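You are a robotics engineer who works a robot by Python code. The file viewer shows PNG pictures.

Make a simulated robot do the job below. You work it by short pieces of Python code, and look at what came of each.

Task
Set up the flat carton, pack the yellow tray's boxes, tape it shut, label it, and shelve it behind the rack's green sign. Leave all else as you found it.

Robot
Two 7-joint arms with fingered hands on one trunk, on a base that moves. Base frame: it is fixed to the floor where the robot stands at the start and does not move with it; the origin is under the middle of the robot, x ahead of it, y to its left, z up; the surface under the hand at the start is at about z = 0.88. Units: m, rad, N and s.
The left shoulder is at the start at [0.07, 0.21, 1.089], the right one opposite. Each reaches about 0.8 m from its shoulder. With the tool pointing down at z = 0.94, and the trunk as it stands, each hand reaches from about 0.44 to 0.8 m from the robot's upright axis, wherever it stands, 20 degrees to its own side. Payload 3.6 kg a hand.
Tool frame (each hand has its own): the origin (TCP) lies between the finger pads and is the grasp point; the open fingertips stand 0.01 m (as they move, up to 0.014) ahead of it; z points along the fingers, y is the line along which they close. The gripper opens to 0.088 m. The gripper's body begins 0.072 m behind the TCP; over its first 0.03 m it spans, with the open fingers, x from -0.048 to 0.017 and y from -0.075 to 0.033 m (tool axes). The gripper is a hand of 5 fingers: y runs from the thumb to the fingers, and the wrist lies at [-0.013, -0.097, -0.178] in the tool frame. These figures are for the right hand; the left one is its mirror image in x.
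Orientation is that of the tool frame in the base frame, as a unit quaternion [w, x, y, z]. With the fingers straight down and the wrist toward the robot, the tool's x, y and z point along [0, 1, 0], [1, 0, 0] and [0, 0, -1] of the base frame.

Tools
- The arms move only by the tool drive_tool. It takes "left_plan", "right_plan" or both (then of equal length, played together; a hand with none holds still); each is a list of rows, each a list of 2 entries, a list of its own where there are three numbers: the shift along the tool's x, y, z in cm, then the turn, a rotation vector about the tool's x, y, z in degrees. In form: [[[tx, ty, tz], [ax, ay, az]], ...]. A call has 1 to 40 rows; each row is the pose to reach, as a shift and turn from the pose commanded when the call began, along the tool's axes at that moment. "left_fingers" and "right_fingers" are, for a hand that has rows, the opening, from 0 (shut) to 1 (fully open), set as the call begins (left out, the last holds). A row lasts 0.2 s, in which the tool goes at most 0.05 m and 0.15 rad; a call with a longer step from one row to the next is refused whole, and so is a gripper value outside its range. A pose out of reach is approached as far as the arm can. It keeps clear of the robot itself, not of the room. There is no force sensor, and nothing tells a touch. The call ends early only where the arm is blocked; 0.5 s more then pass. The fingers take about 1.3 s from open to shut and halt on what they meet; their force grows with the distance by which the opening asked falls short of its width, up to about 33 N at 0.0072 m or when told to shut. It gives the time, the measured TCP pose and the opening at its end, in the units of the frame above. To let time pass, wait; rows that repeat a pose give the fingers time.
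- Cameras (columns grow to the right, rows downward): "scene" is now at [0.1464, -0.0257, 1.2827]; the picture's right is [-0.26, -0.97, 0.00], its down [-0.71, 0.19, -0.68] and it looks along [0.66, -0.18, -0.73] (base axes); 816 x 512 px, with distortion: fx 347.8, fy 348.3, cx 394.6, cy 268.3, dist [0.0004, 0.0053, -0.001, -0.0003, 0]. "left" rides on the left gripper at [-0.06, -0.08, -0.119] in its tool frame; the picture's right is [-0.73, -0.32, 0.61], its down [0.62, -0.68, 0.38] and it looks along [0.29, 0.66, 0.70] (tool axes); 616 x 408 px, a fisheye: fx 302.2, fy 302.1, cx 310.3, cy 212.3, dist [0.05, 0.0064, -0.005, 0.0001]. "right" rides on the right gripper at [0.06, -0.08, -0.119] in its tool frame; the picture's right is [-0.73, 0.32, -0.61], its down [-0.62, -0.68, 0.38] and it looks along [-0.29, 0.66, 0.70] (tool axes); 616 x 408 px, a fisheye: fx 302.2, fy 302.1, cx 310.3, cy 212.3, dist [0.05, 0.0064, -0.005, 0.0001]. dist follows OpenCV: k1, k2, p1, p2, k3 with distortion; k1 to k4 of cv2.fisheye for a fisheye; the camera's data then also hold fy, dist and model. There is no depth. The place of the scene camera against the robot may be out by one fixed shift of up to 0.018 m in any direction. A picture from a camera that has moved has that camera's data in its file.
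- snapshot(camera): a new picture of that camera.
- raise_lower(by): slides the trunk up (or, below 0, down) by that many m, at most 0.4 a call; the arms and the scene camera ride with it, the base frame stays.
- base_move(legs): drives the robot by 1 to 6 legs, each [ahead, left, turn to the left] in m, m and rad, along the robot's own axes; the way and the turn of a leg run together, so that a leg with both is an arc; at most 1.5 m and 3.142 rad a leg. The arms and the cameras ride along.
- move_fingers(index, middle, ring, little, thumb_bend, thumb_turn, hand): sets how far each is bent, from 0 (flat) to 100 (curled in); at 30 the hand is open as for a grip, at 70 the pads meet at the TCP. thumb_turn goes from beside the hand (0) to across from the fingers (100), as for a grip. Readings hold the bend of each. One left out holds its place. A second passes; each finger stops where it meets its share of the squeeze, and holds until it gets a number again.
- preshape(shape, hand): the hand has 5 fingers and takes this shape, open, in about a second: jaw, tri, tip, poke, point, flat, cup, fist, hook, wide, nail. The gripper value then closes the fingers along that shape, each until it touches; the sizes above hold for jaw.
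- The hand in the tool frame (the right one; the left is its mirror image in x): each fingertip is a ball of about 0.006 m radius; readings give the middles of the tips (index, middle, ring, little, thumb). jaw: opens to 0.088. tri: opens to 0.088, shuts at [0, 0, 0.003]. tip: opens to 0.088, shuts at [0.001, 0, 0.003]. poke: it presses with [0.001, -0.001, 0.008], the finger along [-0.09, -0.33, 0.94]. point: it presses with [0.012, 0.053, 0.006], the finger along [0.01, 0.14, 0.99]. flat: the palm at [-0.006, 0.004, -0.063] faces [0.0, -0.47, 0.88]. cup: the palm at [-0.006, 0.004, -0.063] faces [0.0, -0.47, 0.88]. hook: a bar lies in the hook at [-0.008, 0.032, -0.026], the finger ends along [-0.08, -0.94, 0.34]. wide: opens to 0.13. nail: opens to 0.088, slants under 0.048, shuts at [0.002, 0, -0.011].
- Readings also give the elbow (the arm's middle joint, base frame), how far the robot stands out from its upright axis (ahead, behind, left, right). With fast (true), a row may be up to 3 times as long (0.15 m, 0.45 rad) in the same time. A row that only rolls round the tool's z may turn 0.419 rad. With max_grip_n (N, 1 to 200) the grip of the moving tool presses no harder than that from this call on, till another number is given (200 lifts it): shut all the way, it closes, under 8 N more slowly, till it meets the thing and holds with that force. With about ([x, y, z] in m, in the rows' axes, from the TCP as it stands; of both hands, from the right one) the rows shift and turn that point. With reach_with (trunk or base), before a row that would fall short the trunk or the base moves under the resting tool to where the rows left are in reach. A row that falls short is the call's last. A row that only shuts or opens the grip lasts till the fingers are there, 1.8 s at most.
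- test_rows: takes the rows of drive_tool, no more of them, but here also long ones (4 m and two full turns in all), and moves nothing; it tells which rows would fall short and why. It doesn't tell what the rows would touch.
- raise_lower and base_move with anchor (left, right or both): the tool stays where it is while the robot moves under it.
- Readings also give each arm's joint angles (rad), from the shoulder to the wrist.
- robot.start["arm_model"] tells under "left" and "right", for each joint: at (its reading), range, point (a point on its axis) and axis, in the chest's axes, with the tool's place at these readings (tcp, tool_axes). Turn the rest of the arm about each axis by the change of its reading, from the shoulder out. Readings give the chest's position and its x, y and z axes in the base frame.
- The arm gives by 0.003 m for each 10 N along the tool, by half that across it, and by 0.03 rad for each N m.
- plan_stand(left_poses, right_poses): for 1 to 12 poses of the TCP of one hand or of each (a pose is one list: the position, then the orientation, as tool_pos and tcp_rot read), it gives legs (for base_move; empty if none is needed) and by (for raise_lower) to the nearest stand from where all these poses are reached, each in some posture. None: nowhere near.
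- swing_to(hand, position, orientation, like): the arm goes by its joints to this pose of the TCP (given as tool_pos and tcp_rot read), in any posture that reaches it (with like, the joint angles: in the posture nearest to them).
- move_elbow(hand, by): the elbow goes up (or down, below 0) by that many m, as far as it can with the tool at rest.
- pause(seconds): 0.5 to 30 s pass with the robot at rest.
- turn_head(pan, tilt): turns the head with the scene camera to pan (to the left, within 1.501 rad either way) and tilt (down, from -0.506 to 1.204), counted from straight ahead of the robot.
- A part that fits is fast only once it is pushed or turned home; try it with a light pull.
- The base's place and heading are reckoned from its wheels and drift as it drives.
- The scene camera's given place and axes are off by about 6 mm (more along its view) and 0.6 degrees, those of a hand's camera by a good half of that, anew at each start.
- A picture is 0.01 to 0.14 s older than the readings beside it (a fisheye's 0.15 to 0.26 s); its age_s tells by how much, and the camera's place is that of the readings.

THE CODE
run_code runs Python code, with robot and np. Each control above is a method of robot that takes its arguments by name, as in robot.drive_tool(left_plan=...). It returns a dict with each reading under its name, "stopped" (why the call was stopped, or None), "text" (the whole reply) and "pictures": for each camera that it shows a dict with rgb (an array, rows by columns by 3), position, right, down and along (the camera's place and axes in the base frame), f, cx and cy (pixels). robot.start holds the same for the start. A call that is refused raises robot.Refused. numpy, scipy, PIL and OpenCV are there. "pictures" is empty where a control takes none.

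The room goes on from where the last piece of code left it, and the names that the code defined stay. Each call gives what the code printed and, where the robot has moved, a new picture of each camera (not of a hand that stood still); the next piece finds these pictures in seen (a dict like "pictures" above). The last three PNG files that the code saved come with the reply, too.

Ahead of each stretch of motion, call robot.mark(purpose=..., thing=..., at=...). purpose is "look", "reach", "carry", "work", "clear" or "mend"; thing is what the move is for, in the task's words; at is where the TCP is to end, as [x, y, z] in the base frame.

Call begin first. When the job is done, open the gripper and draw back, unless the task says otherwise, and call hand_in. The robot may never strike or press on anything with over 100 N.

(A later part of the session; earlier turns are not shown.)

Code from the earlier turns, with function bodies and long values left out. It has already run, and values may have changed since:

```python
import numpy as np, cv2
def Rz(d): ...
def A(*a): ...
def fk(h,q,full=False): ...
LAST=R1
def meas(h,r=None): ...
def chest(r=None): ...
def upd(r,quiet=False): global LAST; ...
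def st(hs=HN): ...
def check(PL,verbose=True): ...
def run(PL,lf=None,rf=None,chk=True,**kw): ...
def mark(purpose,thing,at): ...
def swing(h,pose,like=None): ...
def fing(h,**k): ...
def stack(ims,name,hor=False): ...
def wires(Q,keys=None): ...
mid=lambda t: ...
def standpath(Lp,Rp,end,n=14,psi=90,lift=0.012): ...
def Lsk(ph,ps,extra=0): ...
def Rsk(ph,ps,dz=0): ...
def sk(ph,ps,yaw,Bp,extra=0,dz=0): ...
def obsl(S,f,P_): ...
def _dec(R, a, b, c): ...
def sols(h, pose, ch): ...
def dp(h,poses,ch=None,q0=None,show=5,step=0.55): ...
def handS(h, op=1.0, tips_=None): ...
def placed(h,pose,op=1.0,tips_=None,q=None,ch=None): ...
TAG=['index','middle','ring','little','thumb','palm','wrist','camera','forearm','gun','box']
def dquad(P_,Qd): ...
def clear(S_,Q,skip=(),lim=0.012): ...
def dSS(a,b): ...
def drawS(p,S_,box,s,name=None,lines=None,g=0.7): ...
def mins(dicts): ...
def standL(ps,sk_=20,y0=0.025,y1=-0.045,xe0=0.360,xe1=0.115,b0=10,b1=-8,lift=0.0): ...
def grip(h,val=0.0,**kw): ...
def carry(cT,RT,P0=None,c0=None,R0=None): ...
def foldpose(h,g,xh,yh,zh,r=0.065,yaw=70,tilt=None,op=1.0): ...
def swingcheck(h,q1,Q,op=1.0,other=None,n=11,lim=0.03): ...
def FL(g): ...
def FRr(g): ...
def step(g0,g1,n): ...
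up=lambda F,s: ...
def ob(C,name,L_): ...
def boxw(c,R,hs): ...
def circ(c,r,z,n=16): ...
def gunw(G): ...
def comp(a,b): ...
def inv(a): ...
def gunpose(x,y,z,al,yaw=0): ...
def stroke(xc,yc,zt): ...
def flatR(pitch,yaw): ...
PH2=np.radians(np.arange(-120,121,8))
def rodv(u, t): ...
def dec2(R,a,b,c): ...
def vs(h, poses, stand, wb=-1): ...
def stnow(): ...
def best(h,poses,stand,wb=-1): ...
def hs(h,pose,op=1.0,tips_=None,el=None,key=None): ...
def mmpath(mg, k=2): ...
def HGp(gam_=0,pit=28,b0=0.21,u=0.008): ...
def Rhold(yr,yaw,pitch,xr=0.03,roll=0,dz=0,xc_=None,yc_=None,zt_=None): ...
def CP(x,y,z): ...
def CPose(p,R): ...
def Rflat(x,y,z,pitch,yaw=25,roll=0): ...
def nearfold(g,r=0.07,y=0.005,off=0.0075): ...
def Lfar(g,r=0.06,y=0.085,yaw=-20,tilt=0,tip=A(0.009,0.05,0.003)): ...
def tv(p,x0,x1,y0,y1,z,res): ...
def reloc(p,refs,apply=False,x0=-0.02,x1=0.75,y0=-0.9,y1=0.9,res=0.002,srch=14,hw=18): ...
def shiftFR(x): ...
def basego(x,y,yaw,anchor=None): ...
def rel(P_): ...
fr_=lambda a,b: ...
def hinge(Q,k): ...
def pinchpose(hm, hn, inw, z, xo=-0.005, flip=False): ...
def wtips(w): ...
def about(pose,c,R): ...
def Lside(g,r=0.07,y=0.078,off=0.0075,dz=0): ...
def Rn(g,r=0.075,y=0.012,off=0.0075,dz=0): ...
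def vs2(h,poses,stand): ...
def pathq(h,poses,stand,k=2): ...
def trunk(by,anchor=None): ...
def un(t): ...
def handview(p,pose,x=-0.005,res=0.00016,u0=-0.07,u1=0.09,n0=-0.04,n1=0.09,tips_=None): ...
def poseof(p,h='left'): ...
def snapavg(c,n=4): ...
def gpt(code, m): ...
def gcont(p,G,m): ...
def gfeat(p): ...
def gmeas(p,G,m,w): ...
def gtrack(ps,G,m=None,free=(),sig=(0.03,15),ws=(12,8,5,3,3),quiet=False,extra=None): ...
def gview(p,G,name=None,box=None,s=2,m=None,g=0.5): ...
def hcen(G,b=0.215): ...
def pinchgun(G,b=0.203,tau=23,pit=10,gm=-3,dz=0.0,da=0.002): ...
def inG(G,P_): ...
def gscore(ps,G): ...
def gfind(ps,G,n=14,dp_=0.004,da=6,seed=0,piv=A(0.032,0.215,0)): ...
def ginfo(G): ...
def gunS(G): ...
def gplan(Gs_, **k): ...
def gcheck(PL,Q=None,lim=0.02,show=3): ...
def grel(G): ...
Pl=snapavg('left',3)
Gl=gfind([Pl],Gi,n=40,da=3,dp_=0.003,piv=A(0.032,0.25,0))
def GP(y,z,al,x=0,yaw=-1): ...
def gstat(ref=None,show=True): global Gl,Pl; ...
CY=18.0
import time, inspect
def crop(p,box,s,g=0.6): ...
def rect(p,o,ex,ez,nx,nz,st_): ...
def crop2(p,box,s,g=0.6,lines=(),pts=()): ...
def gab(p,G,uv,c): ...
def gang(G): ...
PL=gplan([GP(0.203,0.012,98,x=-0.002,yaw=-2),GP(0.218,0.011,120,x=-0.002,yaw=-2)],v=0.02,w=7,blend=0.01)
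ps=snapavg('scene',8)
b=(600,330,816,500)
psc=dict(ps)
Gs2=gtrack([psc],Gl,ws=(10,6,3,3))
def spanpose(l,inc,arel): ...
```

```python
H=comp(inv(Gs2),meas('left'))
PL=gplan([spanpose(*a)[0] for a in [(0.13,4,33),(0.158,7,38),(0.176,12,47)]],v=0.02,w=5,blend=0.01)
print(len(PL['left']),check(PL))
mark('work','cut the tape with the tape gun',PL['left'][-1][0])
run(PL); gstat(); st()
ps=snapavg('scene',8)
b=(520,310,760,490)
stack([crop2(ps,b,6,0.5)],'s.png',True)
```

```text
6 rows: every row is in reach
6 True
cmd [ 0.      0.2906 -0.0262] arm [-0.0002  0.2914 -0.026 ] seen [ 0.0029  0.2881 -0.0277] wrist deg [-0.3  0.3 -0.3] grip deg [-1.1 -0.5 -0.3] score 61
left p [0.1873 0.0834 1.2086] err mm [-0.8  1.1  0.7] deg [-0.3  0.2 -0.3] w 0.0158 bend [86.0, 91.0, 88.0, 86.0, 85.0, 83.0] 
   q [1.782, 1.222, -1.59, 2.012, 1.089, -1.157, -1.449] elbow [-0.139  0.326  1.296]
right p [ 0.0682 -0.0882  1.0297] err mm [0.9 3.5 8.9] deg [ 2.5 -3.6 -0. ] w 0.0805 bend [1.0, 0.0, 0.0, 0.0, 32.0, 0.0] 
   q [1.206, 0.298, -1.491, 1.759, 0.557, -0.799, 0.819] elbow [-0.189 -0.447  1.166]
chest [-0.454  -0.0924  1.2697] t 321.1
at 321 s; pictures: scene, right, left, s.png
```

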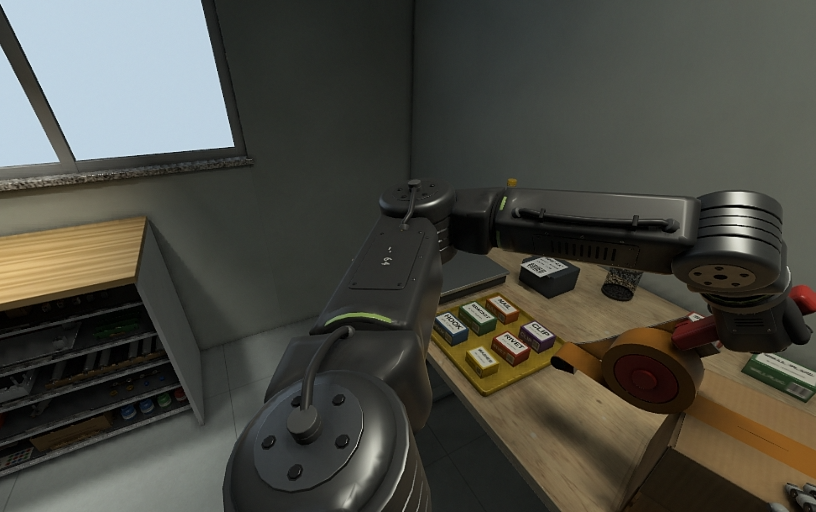

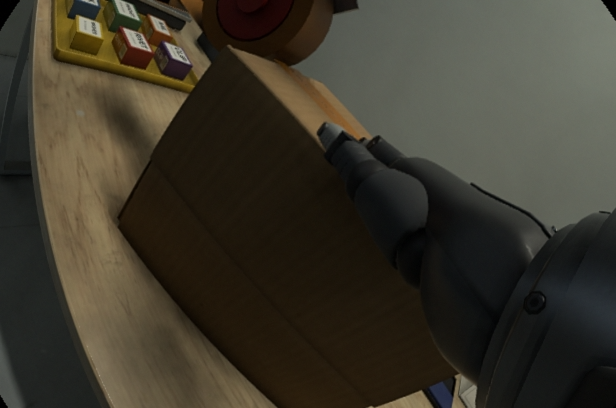

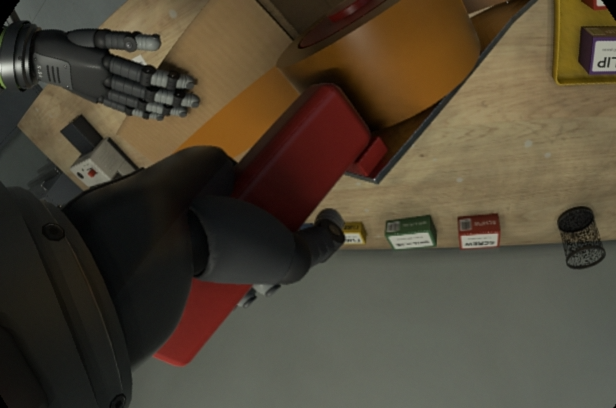

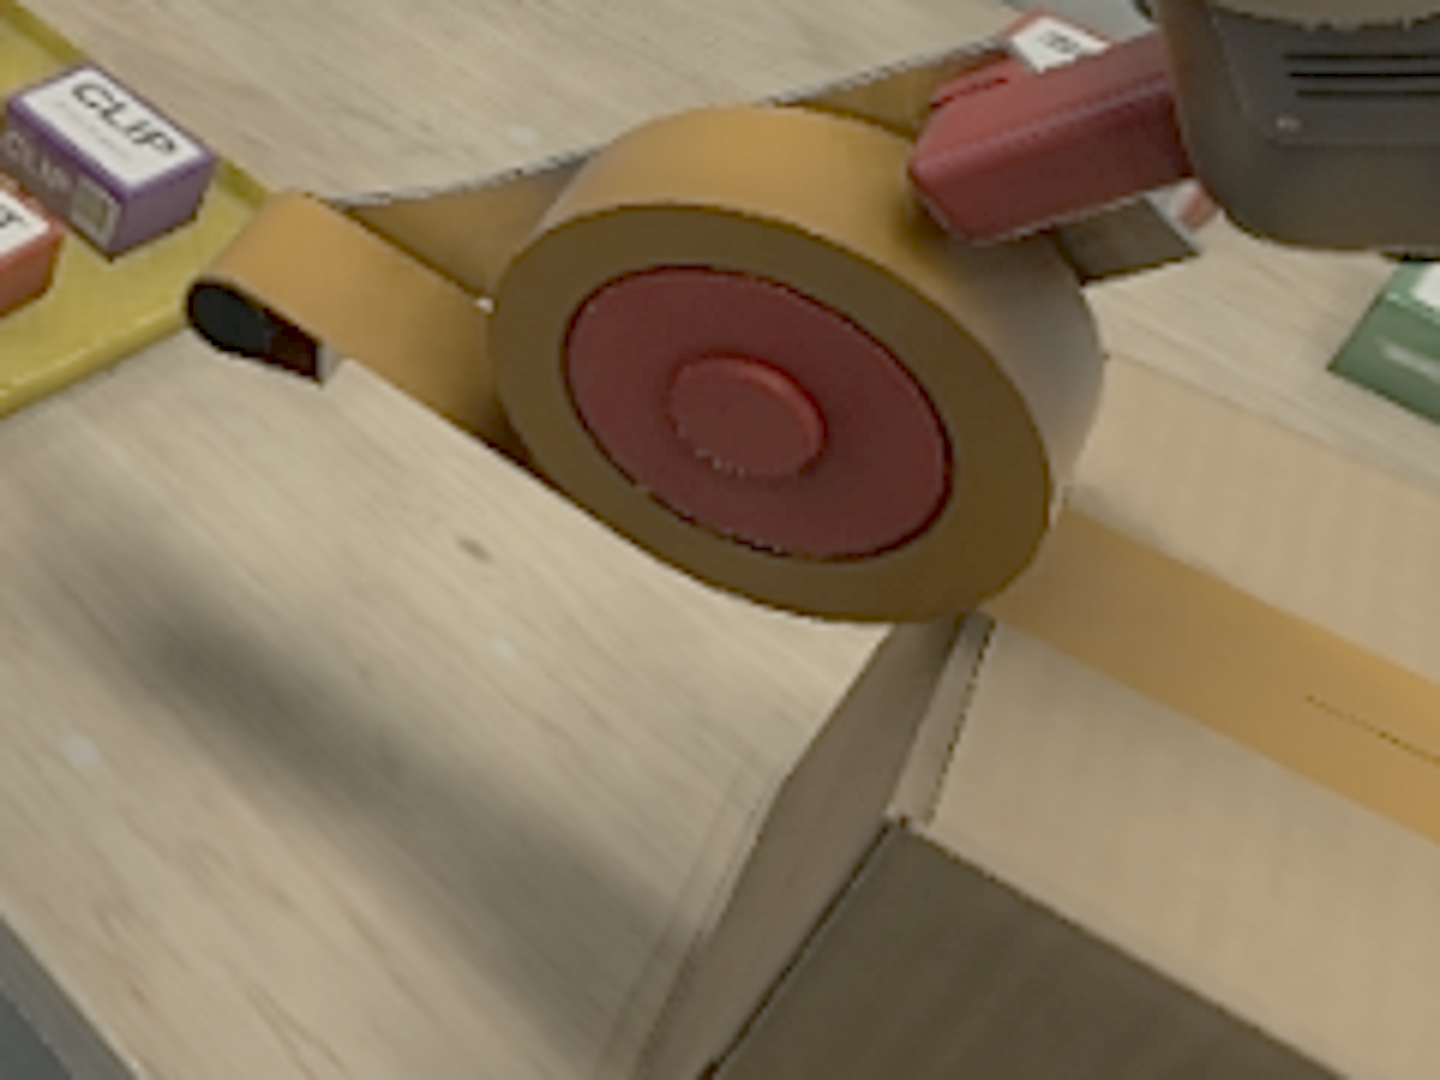

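```python
ps=snapavg('scene',16); pl=snapavg('left',6)
o=-0.005
L=[[CP(-0.024,0.131+o,0),CP(0.024,0.131+o,0),CP(0.024,0.131+o,-0.05),CP(-0.024,0.131+o,-0.05),CP(-0.024,0.131+o,0)]]
b=(632,385,700,465)
stack([crop2(ps,b,11,0.45),crop2(ps,b,11,0.45,L)],'s.png',True)
b=(190,0,370,130)
stack([crop2(pl,b,8,0.45,L)],'l.png',True)
```

```text
at 321 s; pictures: s.png, l.png
```

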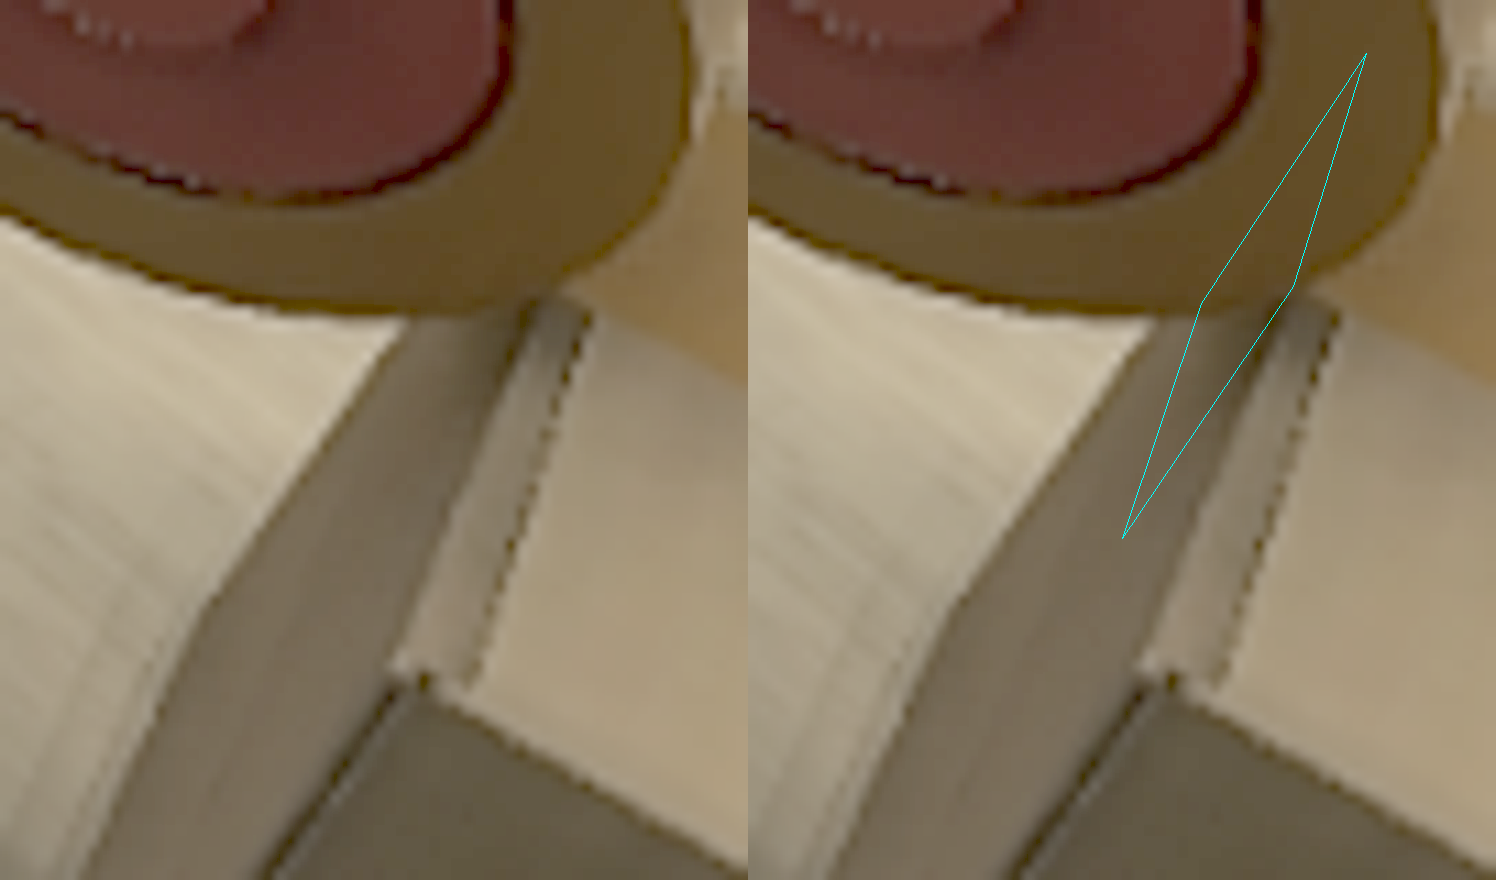

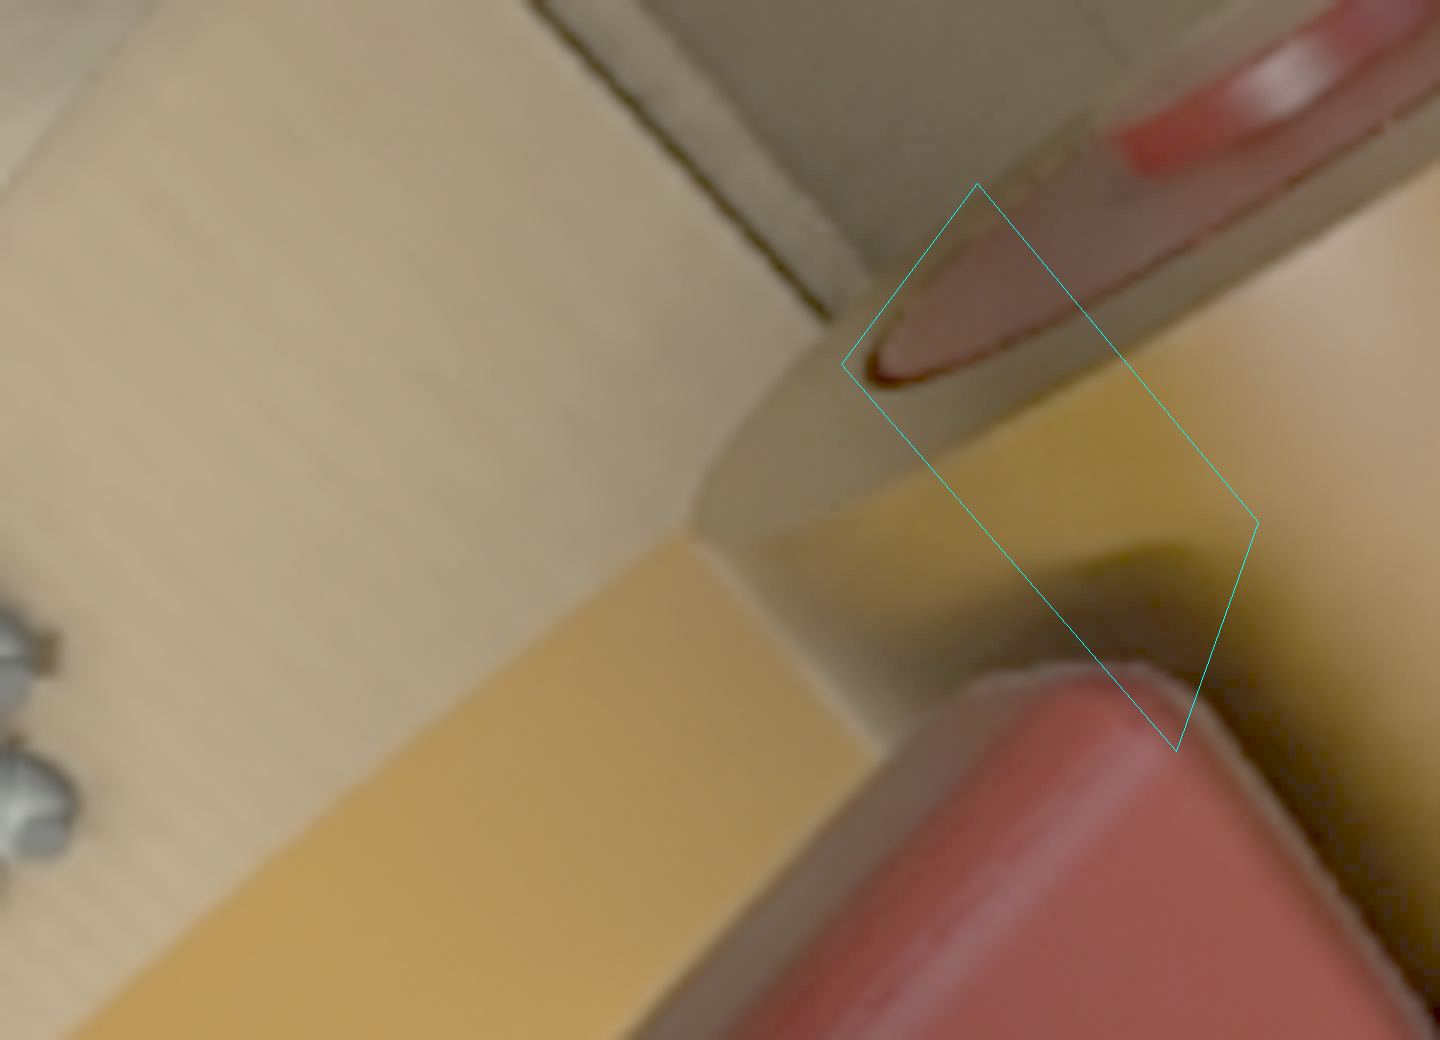

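```python
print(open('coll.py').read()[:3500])
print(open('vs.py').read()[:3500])
H=comp(inv(Gl),meas('left'))
for al in (10,4,-3):
    for z in (-0.015,-0.04):
        P_=comp(GP(0.1415,z,al,x=0,yaw=-2),H)
        print(al,z,'cam',(P_[0]+P_[1]@A(-0.06,-0.08,-0.119)).round(3),'wrist',(P_[0]+P_[1]@A(0.013,-0.097,-0.178)).round(3))
```

```text
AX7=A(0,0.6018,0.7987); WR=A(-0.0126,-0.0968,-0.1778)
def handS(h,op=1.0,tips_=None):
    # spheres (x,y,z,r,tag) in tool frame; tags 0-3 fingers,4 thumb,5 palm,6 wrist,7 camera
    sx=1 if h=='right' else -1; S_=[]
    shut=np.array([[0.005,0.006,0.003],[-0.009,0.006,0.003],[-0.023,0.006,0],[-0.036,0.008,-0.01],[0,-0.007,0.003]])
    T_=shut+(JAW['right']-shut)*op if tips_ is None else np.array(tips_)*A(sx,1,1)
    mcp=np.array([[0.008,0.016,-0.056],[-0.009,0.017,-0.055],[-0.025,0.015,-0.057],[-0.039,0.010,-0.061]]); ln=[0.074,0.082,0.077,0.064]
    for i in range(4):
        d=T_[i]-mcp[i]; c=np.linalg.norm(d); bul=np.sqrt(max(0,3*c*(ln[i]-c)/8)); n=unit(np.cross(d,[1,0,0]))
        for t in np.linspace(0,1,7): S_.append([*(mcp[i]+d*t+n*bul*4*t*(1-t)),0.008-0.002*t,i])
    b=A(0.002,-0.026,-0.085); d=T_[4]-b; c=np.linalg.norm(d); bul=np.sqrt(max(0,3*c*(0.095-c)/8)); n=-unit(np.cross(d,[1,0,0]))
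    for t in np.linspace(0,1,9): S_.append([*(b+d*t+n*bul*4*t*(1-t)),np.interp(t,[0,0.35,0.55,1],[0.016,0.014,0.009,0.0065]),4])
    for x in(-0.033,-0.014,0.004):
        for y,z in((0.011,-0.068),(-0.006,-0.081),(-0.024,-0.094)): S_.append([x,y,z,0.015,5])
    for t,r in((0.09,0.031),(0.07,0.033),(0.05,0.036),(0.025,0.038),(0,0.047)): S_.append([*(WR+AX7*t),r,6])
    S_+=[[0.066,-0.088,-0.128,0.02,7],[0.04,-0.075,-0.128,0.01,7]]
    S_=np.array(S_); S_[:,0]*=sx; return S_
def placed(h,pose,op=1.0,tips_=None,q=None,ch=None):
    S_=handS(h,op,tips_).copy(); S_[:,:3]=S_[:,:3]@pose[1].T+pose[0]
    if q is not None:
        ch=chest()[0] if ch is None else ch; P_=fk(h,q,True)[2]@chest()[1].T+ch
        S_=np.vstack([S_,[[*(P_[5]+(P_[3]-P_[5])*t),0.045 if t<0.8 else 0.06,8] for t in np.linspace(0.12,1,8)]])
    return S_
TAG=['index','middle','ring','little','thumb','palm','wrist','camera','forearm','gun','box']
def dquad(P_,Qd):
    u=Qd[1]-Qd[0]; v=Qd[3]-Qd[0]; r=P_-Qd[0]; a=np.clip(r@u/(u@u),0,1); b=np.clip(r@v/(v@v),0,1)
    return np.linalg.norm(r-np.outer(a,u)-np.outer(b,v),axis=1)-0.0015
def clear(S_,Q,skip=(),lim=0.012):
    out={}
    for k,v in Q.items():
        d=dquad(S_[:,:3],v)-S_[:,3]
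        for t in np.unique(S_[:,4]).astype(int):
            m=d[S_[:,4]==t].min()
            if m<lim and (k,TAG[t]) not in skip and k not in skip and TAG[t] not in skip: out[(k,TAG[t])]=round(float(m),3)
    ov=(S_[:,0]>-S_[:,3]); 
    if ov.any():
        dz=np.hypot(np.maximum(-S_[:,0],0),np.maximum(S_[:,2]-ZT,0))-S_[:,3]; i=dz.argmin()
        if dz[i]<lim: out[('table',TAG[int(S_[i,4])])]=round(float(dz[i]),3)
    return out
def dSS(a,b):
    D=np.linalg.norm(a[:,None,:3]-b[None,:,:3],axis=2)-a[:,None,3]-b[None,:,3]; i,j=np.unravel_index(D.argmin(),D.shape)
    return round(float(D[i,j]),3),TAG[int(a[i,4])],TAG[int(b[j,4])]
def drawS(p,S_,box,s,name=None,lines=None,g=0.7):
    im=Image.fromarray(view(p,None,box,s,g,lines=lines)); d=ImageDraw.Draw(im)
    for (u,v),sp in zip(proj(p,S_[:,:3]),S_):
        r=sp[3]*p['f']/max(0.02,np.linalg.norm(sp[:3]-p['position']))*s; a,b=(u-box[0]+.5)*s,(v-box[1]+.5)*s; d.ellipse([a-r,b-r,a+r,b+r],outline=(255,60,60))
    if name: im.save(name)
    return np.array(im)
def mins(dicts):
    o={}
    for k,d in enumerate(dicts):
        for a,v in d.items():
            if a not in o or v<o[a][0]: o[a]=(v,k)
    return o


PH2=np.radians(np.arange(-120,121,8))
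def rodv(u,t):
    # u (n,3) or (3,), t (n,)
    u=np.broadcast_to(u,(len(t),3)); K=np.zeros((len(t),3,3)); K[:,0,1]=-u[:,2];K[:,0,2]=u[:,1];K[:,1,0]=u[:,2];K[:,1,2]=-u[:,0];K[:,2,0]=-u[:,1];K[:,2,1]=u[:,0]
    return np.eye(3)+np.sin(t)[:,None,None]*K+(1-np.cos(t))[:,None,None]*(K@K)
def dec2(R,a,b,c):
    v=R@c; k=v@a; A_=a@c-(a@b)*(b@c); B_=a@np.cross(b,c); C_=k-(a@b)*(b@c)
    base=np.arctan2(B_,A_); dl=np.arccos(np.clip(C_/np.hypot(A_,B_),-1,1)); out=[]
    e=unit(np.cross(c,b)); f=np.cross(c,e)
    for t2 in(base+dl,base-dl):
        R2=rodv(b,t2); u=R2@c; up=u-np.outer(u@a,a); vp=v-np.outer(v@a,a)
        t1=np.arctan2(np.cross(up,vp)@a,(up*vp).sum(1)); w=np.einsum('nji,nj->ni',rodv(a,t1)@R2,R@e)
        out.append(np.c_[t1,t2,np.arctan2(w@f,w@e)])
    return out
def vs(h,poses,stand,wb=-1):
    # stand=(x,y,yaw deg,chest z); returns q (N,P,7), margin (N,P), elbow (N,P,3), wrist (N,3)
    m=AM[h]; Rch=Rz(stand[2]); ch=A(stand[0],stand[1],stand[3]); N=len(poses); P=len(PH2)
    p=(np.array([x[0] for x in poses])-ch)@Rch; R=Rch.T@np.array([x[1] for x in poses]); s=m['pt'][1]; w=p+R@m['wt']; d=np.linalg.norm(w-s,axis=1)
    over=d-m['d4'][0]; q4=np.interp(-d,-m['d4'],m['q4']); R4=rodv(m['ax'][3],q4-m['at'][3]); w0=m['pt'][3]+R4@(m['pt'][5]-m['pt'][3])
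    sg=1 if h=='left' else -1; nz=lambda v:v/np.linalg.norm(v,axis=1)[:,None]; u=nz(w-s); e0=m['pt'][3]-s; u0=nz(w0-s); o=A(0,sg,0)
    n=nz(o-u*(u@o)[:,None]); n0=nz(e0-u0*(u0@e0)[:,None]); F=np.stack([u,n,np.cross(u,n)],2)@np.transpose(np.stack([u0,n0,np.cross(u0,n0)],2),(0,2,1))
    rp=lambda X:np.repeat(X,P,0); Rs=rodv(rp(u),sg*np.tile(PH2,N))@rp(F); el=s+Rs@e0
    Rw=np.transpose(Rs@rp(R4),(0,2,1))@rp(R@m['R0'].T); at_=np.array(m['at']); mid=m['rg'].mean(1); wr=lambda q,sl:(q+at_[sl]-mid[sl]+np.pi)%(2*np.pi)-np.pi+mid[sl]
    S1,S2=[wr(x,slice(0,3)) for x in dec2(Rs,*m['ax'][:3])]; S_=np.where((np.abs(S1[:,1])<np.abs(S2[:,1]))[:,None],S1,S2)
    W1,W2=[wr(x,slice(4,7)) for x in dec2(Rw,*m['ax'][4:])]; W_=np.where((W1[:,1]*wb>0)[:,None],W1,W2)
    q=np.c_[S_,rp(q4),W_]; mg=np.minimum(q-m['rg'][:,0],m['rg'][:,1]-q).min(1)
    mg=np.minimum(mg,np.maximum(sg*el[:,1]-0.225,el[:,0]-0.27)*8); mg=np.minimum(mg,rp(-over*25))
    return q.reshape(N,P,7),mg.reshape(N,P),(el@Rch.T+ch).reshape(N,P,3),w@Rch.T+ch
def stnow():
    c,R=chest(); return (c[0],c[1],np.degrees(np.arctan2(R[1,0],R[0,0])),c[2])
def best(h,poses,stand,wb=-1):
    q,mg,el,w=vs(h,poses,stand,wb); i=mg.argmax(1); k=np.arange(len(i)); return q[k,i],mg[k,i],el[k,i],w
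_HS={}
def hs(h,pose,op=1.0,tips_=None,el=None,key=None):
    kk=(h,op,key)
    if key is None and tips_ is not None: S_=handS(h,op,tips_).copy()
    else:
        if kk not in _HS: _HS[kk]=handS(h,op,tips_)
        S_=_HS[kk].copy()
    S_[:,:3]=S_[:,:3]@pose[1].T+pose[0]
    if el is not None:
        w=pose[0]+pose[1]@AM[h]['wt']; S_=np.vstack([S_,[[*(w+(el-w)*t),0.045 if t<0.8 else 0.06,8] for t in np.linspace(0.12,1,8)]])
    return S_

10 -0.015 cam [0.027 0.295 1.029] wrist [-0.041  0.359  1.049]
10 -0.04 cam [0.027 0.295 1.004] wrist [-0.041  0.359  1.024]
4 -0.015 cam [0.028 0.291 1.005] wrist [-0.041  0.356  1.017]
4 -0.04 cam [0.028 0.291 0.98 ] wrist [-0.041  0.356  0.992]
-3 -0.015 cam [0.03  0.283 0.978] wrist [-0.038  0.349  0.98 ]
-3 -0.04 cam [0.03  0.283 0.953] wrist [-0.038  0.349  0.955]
at 321 s; pictures: none, as the robot has not moved
```

```python
mark('mend','grip on the tape gun',meas('left')[0])
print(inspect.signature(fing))
fing('left',index=100,middle=100,ring=100,little=100,thumb_bend=100,thumb_turn=88)
gstat(); st(); print(gang(Gl)); ginfo(Gl)
stack([gview(Pl,Gl,None,(100,0,616,408),2)],'l.png',True)
```

```text
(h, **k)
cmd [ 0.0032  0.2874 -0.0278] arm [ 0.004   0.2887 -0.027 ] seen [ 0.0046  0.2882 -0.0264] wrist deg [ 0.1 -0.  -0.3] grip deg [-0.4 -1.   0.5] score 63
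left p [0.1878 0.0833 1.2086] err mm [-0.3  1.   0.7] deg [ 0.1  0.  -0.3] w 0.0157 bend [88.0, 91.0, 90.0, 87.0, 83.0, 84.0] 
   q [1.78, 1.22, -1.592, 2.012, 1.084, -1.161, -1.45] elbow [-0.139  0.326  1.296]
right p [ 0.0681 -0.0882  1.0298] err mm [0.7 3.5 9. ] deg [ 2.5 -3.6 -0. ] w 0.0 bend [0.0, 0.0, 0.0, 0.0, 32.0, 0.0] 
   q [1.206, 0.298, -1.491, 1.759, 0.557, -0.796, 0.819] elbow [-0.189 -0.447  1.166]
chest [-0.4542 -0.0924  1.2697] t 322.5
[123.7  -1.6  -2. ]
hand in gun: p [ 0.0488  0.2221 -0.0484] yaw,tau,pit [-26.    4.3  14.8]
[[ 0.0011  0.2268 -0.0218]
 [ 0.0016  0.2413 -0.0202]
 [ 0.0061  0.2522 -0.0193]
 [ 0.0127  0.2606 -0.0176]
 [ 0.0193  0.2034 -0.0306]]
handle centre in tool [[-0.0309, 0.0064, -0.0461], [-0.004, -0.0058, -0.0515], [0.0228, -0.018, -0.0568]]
at 322 s; pictures: scene, right, l.png
```

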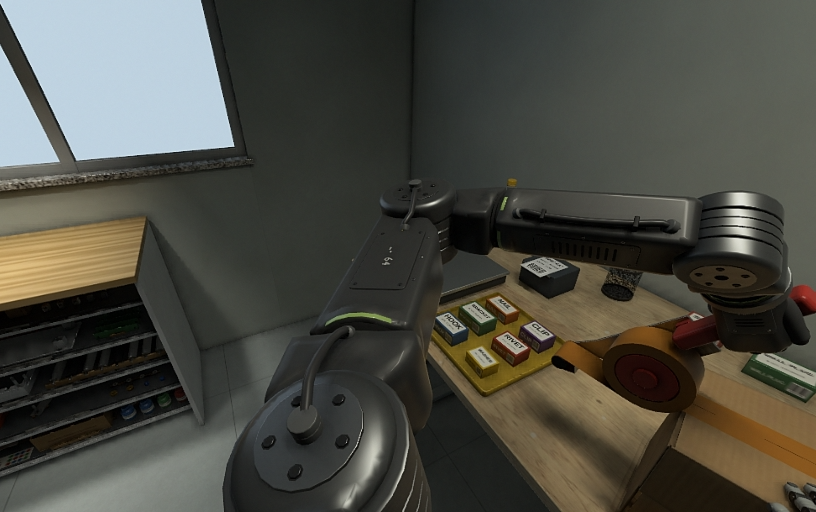

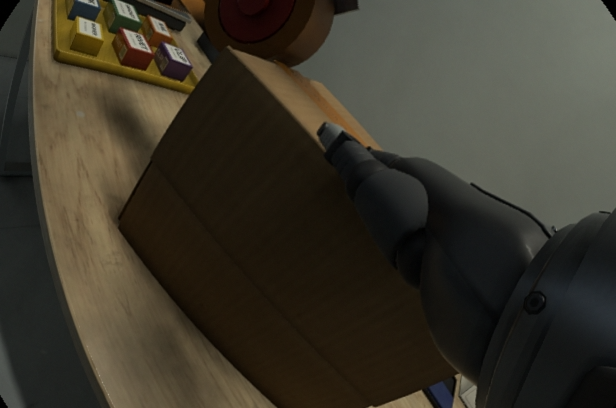

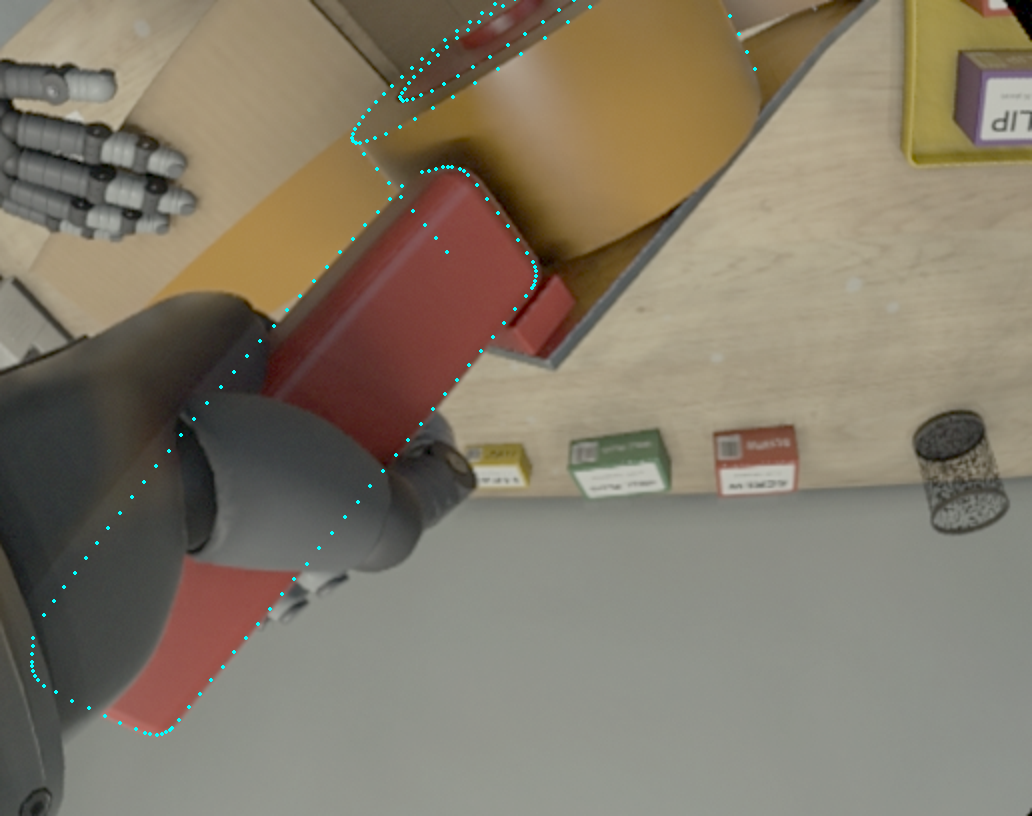

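```python
H=comp(inv(Gl),meas('left'))
W1=[GP(0.27,0.0,100,x=0,yaw=-2),GP(0.21,0.005,50,x=0,yaw=-2),GP(0.165,-0.004,8,x=0,yaw=-2),GP(0.152,-0.006,-2,x=0,yaw=-2)]
PL=gplan(W1,v=0.045,w=8,blend=0.02)
print(len(PL['left']),check(PL)); gcheck(PL)
PL2=gplan(W1+[GP(0.133,-0.008,-2,x=0,yaw=-2),GP(0.133,-0.035,-1,x=0,yaw=-2)],v=0.045,w=8,blend=0.002)
print(check(PL2))
```

```text
18 rows: left hand would fall short: row 16, 17, 18 (row 16: joint 1, 2, 5 at its end (1 is at the shoulder); short by 0.015 m and 0.07 rad; another posture of the arm reaches the last pose; with reach_with the robot looks for a place from which the rows are in reach)
18 False
left min margin 0.27 max step 0.52 cost 3.6
   0 [ 1.8   1.26 -1.57  2.01  1.13 -1.12 -1.46] 0.3 [-0.15  0.34  1.3 ]
   8 [ 0.22  0.8   0.75  1.93  1.54 -1.13 -1.88] 0.29 [-0.21  0.3   1.08]
   17 [ 0.23  0.17  1.08  1.46  2.24 -1.13 -2.42] 0.28 [-0.24  0.15  0.98]
18 rows {} (0.11, 'gun', 'index')
19 rows: left hand would fall short: row 16, 17, 18, 19 (row 16: joint 1, 2, 5 at its end (1 is at the shoulder); short by 0.016 m and 0.07 rad; another posture of the arm reaches the last pose; with reach_with the robot looks for a place from which the rows are in reach)
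False
at 322 s; pictures: scene
```

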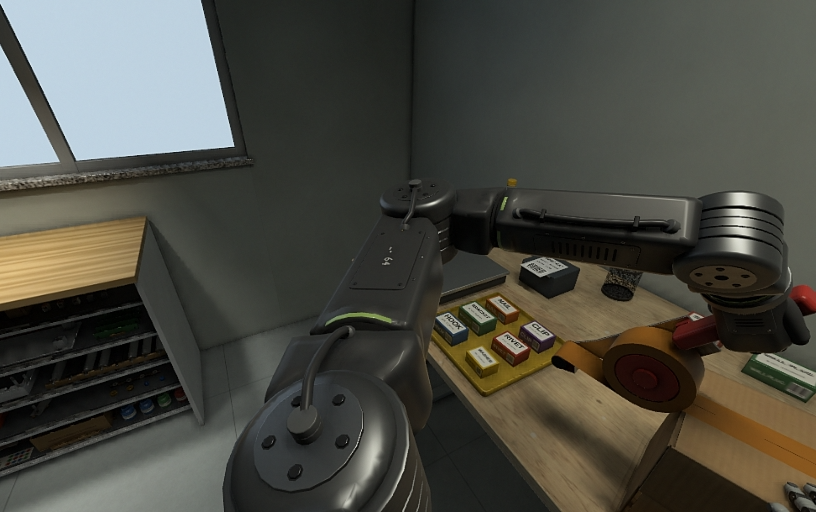

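```python
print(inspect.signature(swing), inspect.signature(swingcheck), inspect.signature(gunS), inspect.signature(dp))
def fkT(h,q):
    c,Rc_=chest(); p,R=fk(h,q)[:2]; return (c+Rc_@p,Rc_@R)
qn=np.array(LAST['left']['joints']) if isinstance(LAST.get('left'),dict) and 'joints' in LAST['left'] else None
print(LAST.keys())
```

```text
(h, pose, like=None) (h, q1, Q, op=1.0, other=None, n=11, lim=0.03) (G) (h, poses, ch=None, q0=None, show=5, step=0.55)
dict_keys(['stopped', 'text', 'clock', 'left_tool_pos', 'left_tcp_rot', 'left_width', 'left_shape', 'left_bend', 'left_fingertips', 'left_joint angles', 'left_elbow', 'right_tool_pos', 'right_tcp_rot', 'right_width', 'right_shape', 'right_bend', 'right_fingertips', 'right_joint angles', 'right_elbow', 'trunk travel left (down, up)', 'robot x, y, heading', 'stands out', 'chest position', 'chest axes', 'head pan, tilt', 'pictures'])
at 322 s; pictures: none, as the robot has not moved
```

```python
def qof(h): return np.array(LAST[h+'_joint angles'])
def boxd(S_,c,R,half):
    l=np.abs((S_[:,:3]-c)@R)-half; return np.linalg.norm(np.maximum(l,0),axis=1)+np.minimum(l.max(1),0)-S_[:,3]
print(np.round(fkT('left',qof('left'))[0]-meas('left')[0],4))
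def swingpath(h,q1,Hg=None,n=12,q0=None):
    q0=qof(h) if q0 is None else q0
    for t in np.linspace(0,1,n):
        q=q0+(q1-q0)*t; P_=fkT(h,q); S_=placed(h,P_,0.0,None,q)
        if Hg is not None: G_=comp(P_,inv(Hg)); S_=np.vstack([S_,gunS(G_)])
        d=boxd(S_,CP(0,0,-0.0975),Rz(CY),A(0.09,0.131,0.0975)); i=d.argmin()
        print(round(t,2),'tcp',P_[0].round(3),'roller',rel(G_[0]) if Hg is not None else '',gang(G_) if Hg is not None else '','carton',round(d[i],3),TAG[int(S_[i,4])],'zmin',round((S_[:,2]-S_[:,3]).min(),3))
T1=comp(GP(0.185,-0.003,4,x=0,yaw=-2),H)
q,mg,el,w=vs('left',[T1],stnow())
for j in range(0,len(PH2)):
    if mg[0,j]>0: print(j,q[0,j].round(2),mg[0,j].round(2),el[0,j].round(3))
```

```text
[-0.0023  0.0016  0.0015]
0 [ 0.02  0.37  0.93  1.48  2.5  -0.99 -2.52] 0.37 [-0.277  0.217  0.993]
1 [-0.06  0.43  0.85  1.48  2.65 -0.94 -2.62] 0.21 [-0.292  0.236  1.   ]
2 [-0.13  0.49  0.78  1.48  2.82 -0.9  -2.73] 0.04 [-0.305  0.255  1.009]
7 [-0.47  0.87  0.46  1.48 -2.59 -0.96  2.96] 0.04 [-0.332  0.344  1.089]
8 [-0.53  0.95  0.41  1.48 -2.44 -1.02  2.87] 0.13 [-0.329  0.357  1.11 ]
9 [-0.59  1.03  0.35  1.48 -2.29 -1.09  2.79] 0.21 [-0.323  0.369  1.132]
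10 [-0.66  1.12  0.3   1.48 -2.17 -1.16  2.72] 0.25 [-0.315  0.379  1.153]
11 [-0.72  1.21  0.26  1.48 -2.05 -1.24  2.67] 0.17 [-0.304  0.385  1.175]
12 [-0.79  1.3   0.22  1.48 -1.93 -1.33  2.63] 0.08 [-0.291  0.39   1.196]
at 322 s; pictures: none, as the robot has not moved
```

```python
swingpath('left',q[0,0],H)
```

```text
0.0 tcp [0.186 0.085 1.21 ] roller [ 0.0027  0.2902 -0.0251] [123.7  -1.6  -1.9] carton 0.007 gun zmin 1.039
0.09 tcp [0.184 0.033 1.218] roller [-0.0065  0.2334 -0.027 ] [118.6   2.6  -9.9] carton -0.014 gun zmin 1.037
0.18 tcp [ 0.177 -0.013  1.228] roller [-0.0238  0.1759 -0.0307] [111.3   6.3 -18.2] carton -0.009 gun zmin 1.032
0.27 tcp [ 0.168 -0.05   1.241] roller [-0.0469  0.1211 -0.0325] [101.6   8.8 -26.6] carton -0.028 gun zmin 1.03
0.36 tcp [ 0.161 -0.071  1.258] roller [-0.072   0.0724 -0.0293] [ 90.    9.3 -34.3] carton -0.042 gun zmin 1.033
0.45 tcp [ 0.159 -0.072  1.275] roller [-0.0937  0.0331 -0.0197] [ 77.2   7.8 -40.2] carton -0.019 gun zmin 1.043
0.55 tcp [ 0.165 -0.052  1.288] roller [-0.1064  0.0065 -0.0043] [ 63.7   4.7 -43.2] carton -0.006 gun zmin 1.059
0.64 tcp [ 0.176 -0.008  1.29 ] roller [-0.1055 -0.0042  0.0131] [ 50.    0.7 -42.3] carton 0.002 gun zmin 1.04
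0.73 tcp [0.187 0.058 1.276] roller [-0.0893  0.005   0.027 ] [ 36.5  -2.6 -37.4] carton 0.016 gun zmin 1.005
0.82 tcp [0.187 0.144 1.244] roller [-0.0606  0.0377  0.0312] [ 23.5  -4.2 -28.5] carton 0.019 gun zmin 0.975
0.91 tcp [0.167 0.245 1.195] roller [-0.0269  0.0972  0.021 ] [ 12.3  -3.2 -16.4] carton 0.009 gun zmin 0.95
1.0 tcp [0.114 0.352 1.136] roller [-0.0002  0.185  -0.004 ] [ 4.   0.1 -2. ] carton 0.042 gun zmin 0.933
at 322 s; pictures: none, as the robot has not moved
```

```python
PL=gplan([GP(0.265,0.0,105,x=0,yaw=-2),GP(0.225,0.015,82,x=0,yaw=-2)],v=0.045,w=8,blend=0.02)
print(len(PL['left']),check(PL))
mark('mend','tape leg on the carton end wall',PL['left'][-1][0])
run(PL); st()
r=robot.move_elbow(hand='left',by=-0.16); upd(r); print(r['text'][:200]); st()
gstat(); H=comp(inv(Gl),meas('left'))
W1=[GP(0.20,0.005,45,x=0,yaw=-2),GP(0.165,-0.004,8,x=0,yaw=-2),GP(0.154,-0.004,-2,x=0,yaw=-2)]
PL=gplan(W1,v=0.045,w=8,blend=0.02)
print(len(PL['left']),check(PL))
```

```text
7 rows: every row is in reach
7 True
left p [0.1671 0.1648 1.3181] err mm [0.2 1.1 0.4] deg [-0.  -0.2 -0. ] w 0.0158 bend [88.0, 91.0, 90.0, 88.0, 83.0, 84.0] 
   q [1.796, 1.616, -1.408, 1.983, 1.623, -0.651, -1.62] elbow [-0.24   0.386  1.277]
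right p [ 0.068  -0.0884  1.0299] err mm [0.7 3.3 9.1] deg [ 2.5 -3.6 -0. ] w 0.0807 bend [0.0, 0.0, 0.0, 0.0, 32.0, 0.0] 
   q [1.206, 0.3, -1.491, 1.759, 0.559, -0.796, 0.819] elbow [-0.187 -0.45   1.163]
chest [-0.4554 -0.0916  1.2687] t 325.6
clock: 327.6
left_tool_pos: [0.5322, -0.0324, 1.318]
left_tcp_rot: [-0.246, 0.753, 0.074, 0.606]
left_width: 0.0158
left_shape: fingers
left_bend: [88.0, 91.0, 90.0, 88.0, 83.0, 84.0]
left_fingertips:
left p [0.1672 0.1648 1.318 ] err mm [0.3 1.1 0.3] deg [-0.  -0.2 -0. ] w 0.0158 bend [88.0, 91.0, 90.0, 88.0, 83.0, 84.0] 
   q [1.768, 1.613, -1.37, 1.979, 1.627, -0.658, -1.62] elbow [-0.239  0.386  1.275]
right p [ 0.0682 -0.0884  1.0299] err mm [0.9 3.3 9.1] deg [ 2.5 -3.6 -0. ] w 0.0 bend [0.0, 0.0, 0.0, 0.0, 32.0, 0.0] 
   q [1.211, 0.3, -1.487, 1.761, 0.565, -0.799, 0.817] elbow [-0.184 -0.447  1.161]
chest [-0.4548 -0.092   1.2662] t 327.6
cmd [0.    0.225 0.015] arm [0.0015 0.2256 0.015 ] seen [0.0034 0.2284 0.0152] wrist deg [-0.1 -0.2 -0. ] grip deg [ 1.1 -0.6 -1. ] score 58
13 rows: left hand would fall short: row 11, 12, 13 (row 11: joint 1, 2, 5 at its end (1 is at the shoulder); short by 0.017 m and 0.07 rad; another posture of the arm reaches the last pose; with reach_with the robot looks for a place from which the rows are in reach)
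13 False
at 328 s; pictures: scene, left
```

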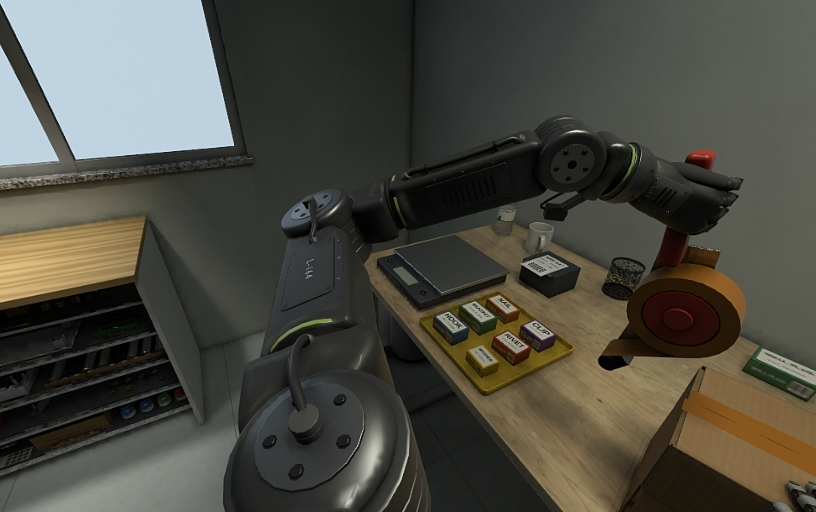

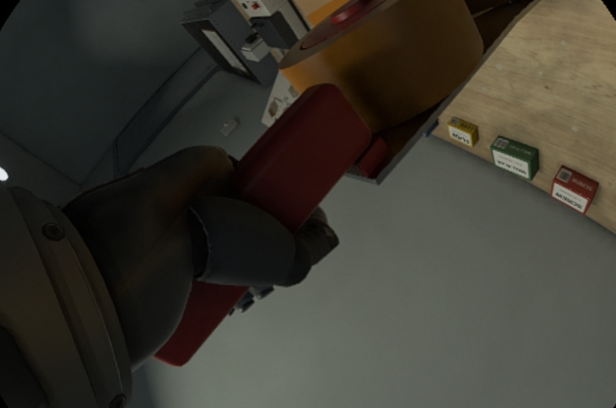

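```python
ps=snapavg('scene',12)
b=(612,355,740,500)
stack([crop2(ps,b,8,0.5)],'s.png',True)
T1=comp(GP(0.20,0.0,6,x=0,yaw=-2),H)
q,mg,el,w=vs('left',[T1],stnow()); print(q[0,0].round(2),mg[0,:3])
swingpath('left',q[0,0],H)
```

```text
[ 0.02  0.41  0.96  1.48  2.45 -0.99 -2.45] [0.4107 0.2545 0.0862]
0.0 tcp [0.164 0.166 1.32 ] roller [0.0019 0.2304 0.0166] [83.  -1.  -3.1] carton 0.086 gun zmin 1.081
0.09 tcp [0.17  0.122 1.343] roller [0.0023 0.1898 0.0385] [82.8 -2.4 -9.7] carton 0.057 gun zmin 1.102
0.18 tcp [0.172 0.08  1.36 ] roller [-0.0055  0.1443  0.0551] [ 80.6  -3.2 -16.4] carton 0.045 gun zmin 1.119
0.27 tcp [0.171 0.047 1.374] roller [-0.0192  0.1     0.0683] [ 76.4  -3.7 -22.8] carton 0.056 gun zmin 1.132
0.36 tcp [0.17  0.027 1.384] roller [-0.0351  0.0622  0.0798] [ 70.1  -4.3 -28.1] carton 0.067 gun zmin 1.143
0.45 tcp [0.171 0.025 1.388] roller [-0.0487  0.0348  0.0905] [ 62.2  -5.3 -31.8] carton 0.078 gun zmin 1.141
0.55 tcp [0.176 0.042 1.385] roller [-0.0557  0.0205  0.0991] [ 52.9  -6.6 -33.4] carton 0.086 gun zmin 1.104
0.64 tcp [0.184 0.079 1.368] roller [-0.0534  0.0213  0.1029] [ 42.5  -7.7 -32.3] carton 0.089 gun zmin 1.064
0.73 tcp [0.19  0.134 1.336] roller [-0.0417  0.0386  0.0976] [ 31.8  -8.  -28.5] carton 0.084 gun zmin 1.025
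0.82 tcp [0.186 0.203 1.285] roller [-0.024   0.0736  0.0794] [ 21.4  -7.  -21.9] carton 0.066 gun zmin 0.988
0.91 tcp [0.163 0.282 1.219] roller [-0.0071  0.1273  0.0461] [ 12.5  -4.3 -12.9] carton 0.034 gun zmin 0.957
1.0 tcp [0.111 0.365 1.144] roller [-0.0001  0.2    -0.0009] [ 6.   0.1 -2. ] carton 0.057 gun zmin 0.934
at 328 s; pictures: s.png
```

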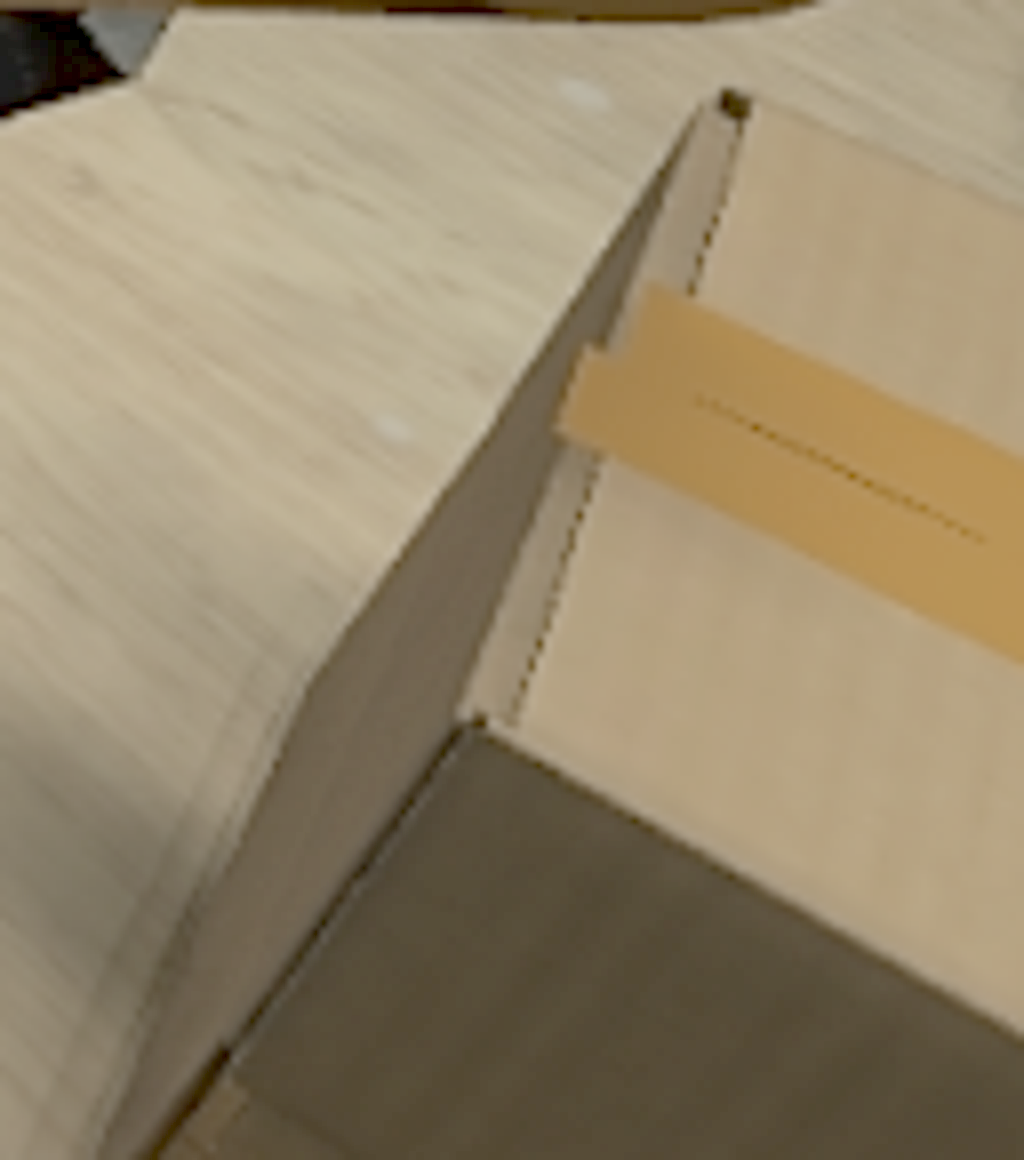

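```python
T1=comp(GP(0.22,0.012,58,x=0,yaw=-2),H)
q,mg,el,w=vs('left',[T1],stnow())
for j in range(0,16):
    if mg[0,j]>0: print(j,q[0,j].round(2),mg[0,j].round(2),el[0,j].round(3))
j=int(np.argmin(np.abs(q[0,:14,1]-1.25))); print(j); swingpath('left',q[0,j],H,7); qsw=q[0,j]
```

```text
5 [ 0.48  0.61  0.8   1.92  1.37 -1.4  -1.88] 0.01 [-0.16   0.246  1.063]
6 [ 0.38  0.69  0.78  1.92  1.44 -1.29 -1.86] 0.12 [-0.181  0.27   1.066]
7 [ 0.28  0.77  0.76  1.92  1.51 -1.17 -1.85] 0.24 [-0.201  0.294  1.073]
8 [ 0.17  0.85  0.76  1.92  1.59 -1.06 -1.84] 0.36 [-0.221  0.316  1.084]
9 [ 0.05  0.93  0.77  1.92  1.67 -0.94 -1.85] 0.47 [-0.241  0.336  1.1  ]
10 [-0.09  1.01  0.8   1.92  1.76 -0.82 -1.87] 0.59 [-0.259  0.354  1.119]
11 [-0.26  1.08  0.86  1.92  1.86 -0.71 -1.91] 0.6 [-0.275  0.369  1.141]
12 [-0.46  1.15  0.95  1.92  1.99 -0.6  -1.98] 0.6 [-0.289  0.382  1.166]
13 [-0.71  1.21  1.1   1.92  2.16 -0.5  -2.09] 0.44 [-0.302  0.392  1.194]
14 [-1.02  1.25  1.31  1.92  2.39 -0.41 -2.26] 0.13 [-0.311  0.399  1.223]
13
0.0 tcp [0.164 0.166 1.32 ] roller [0.0019 0.2304 0.0166] [83.  -1.  -3.1] carton 0.086 gun zmin 1.081
0.17 tcp [0.166 0.126 1.325] roller [-0.0052  0.1912  0.0208] [81.6 -1.5 -9.4] carton 0.05 gun zmin 1.085
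0.33 tcp [0.166 0.098 1.323] roller [-0.0178  0.152   0.0188] [ 77.3  -1.1 -14.5] carton 0.014 gun zmin 1.083
0.5 tcp [0.166 0.095 1.317] roller [-0.0282  0.1274  0.0153] [ 71.   -0.5 -16.7] carton 0.004 gun zmin 1.08
0.67 tcp [0.165 0.123 1.308] roller [-0.0286  0.1282  0.0122] [ 64.3   0.1 -15.1] carton 0.001 gun zmin 1.077
0.83 tcp [0.16  0.179 1.3  ] roller [-0.0172  0.1596  0.0095] [59.4  0.6 -9.8] carton 0.016 gun zmin 1.074
1.0 tcp [0.143 0.251 1.3  ] roller [-0.0001  0.22    0.0112] [58.   0.1 -2. ] carton 0.078 gun zmin 1.076
at 328 s; pictures: none, as the robot has not moved
```

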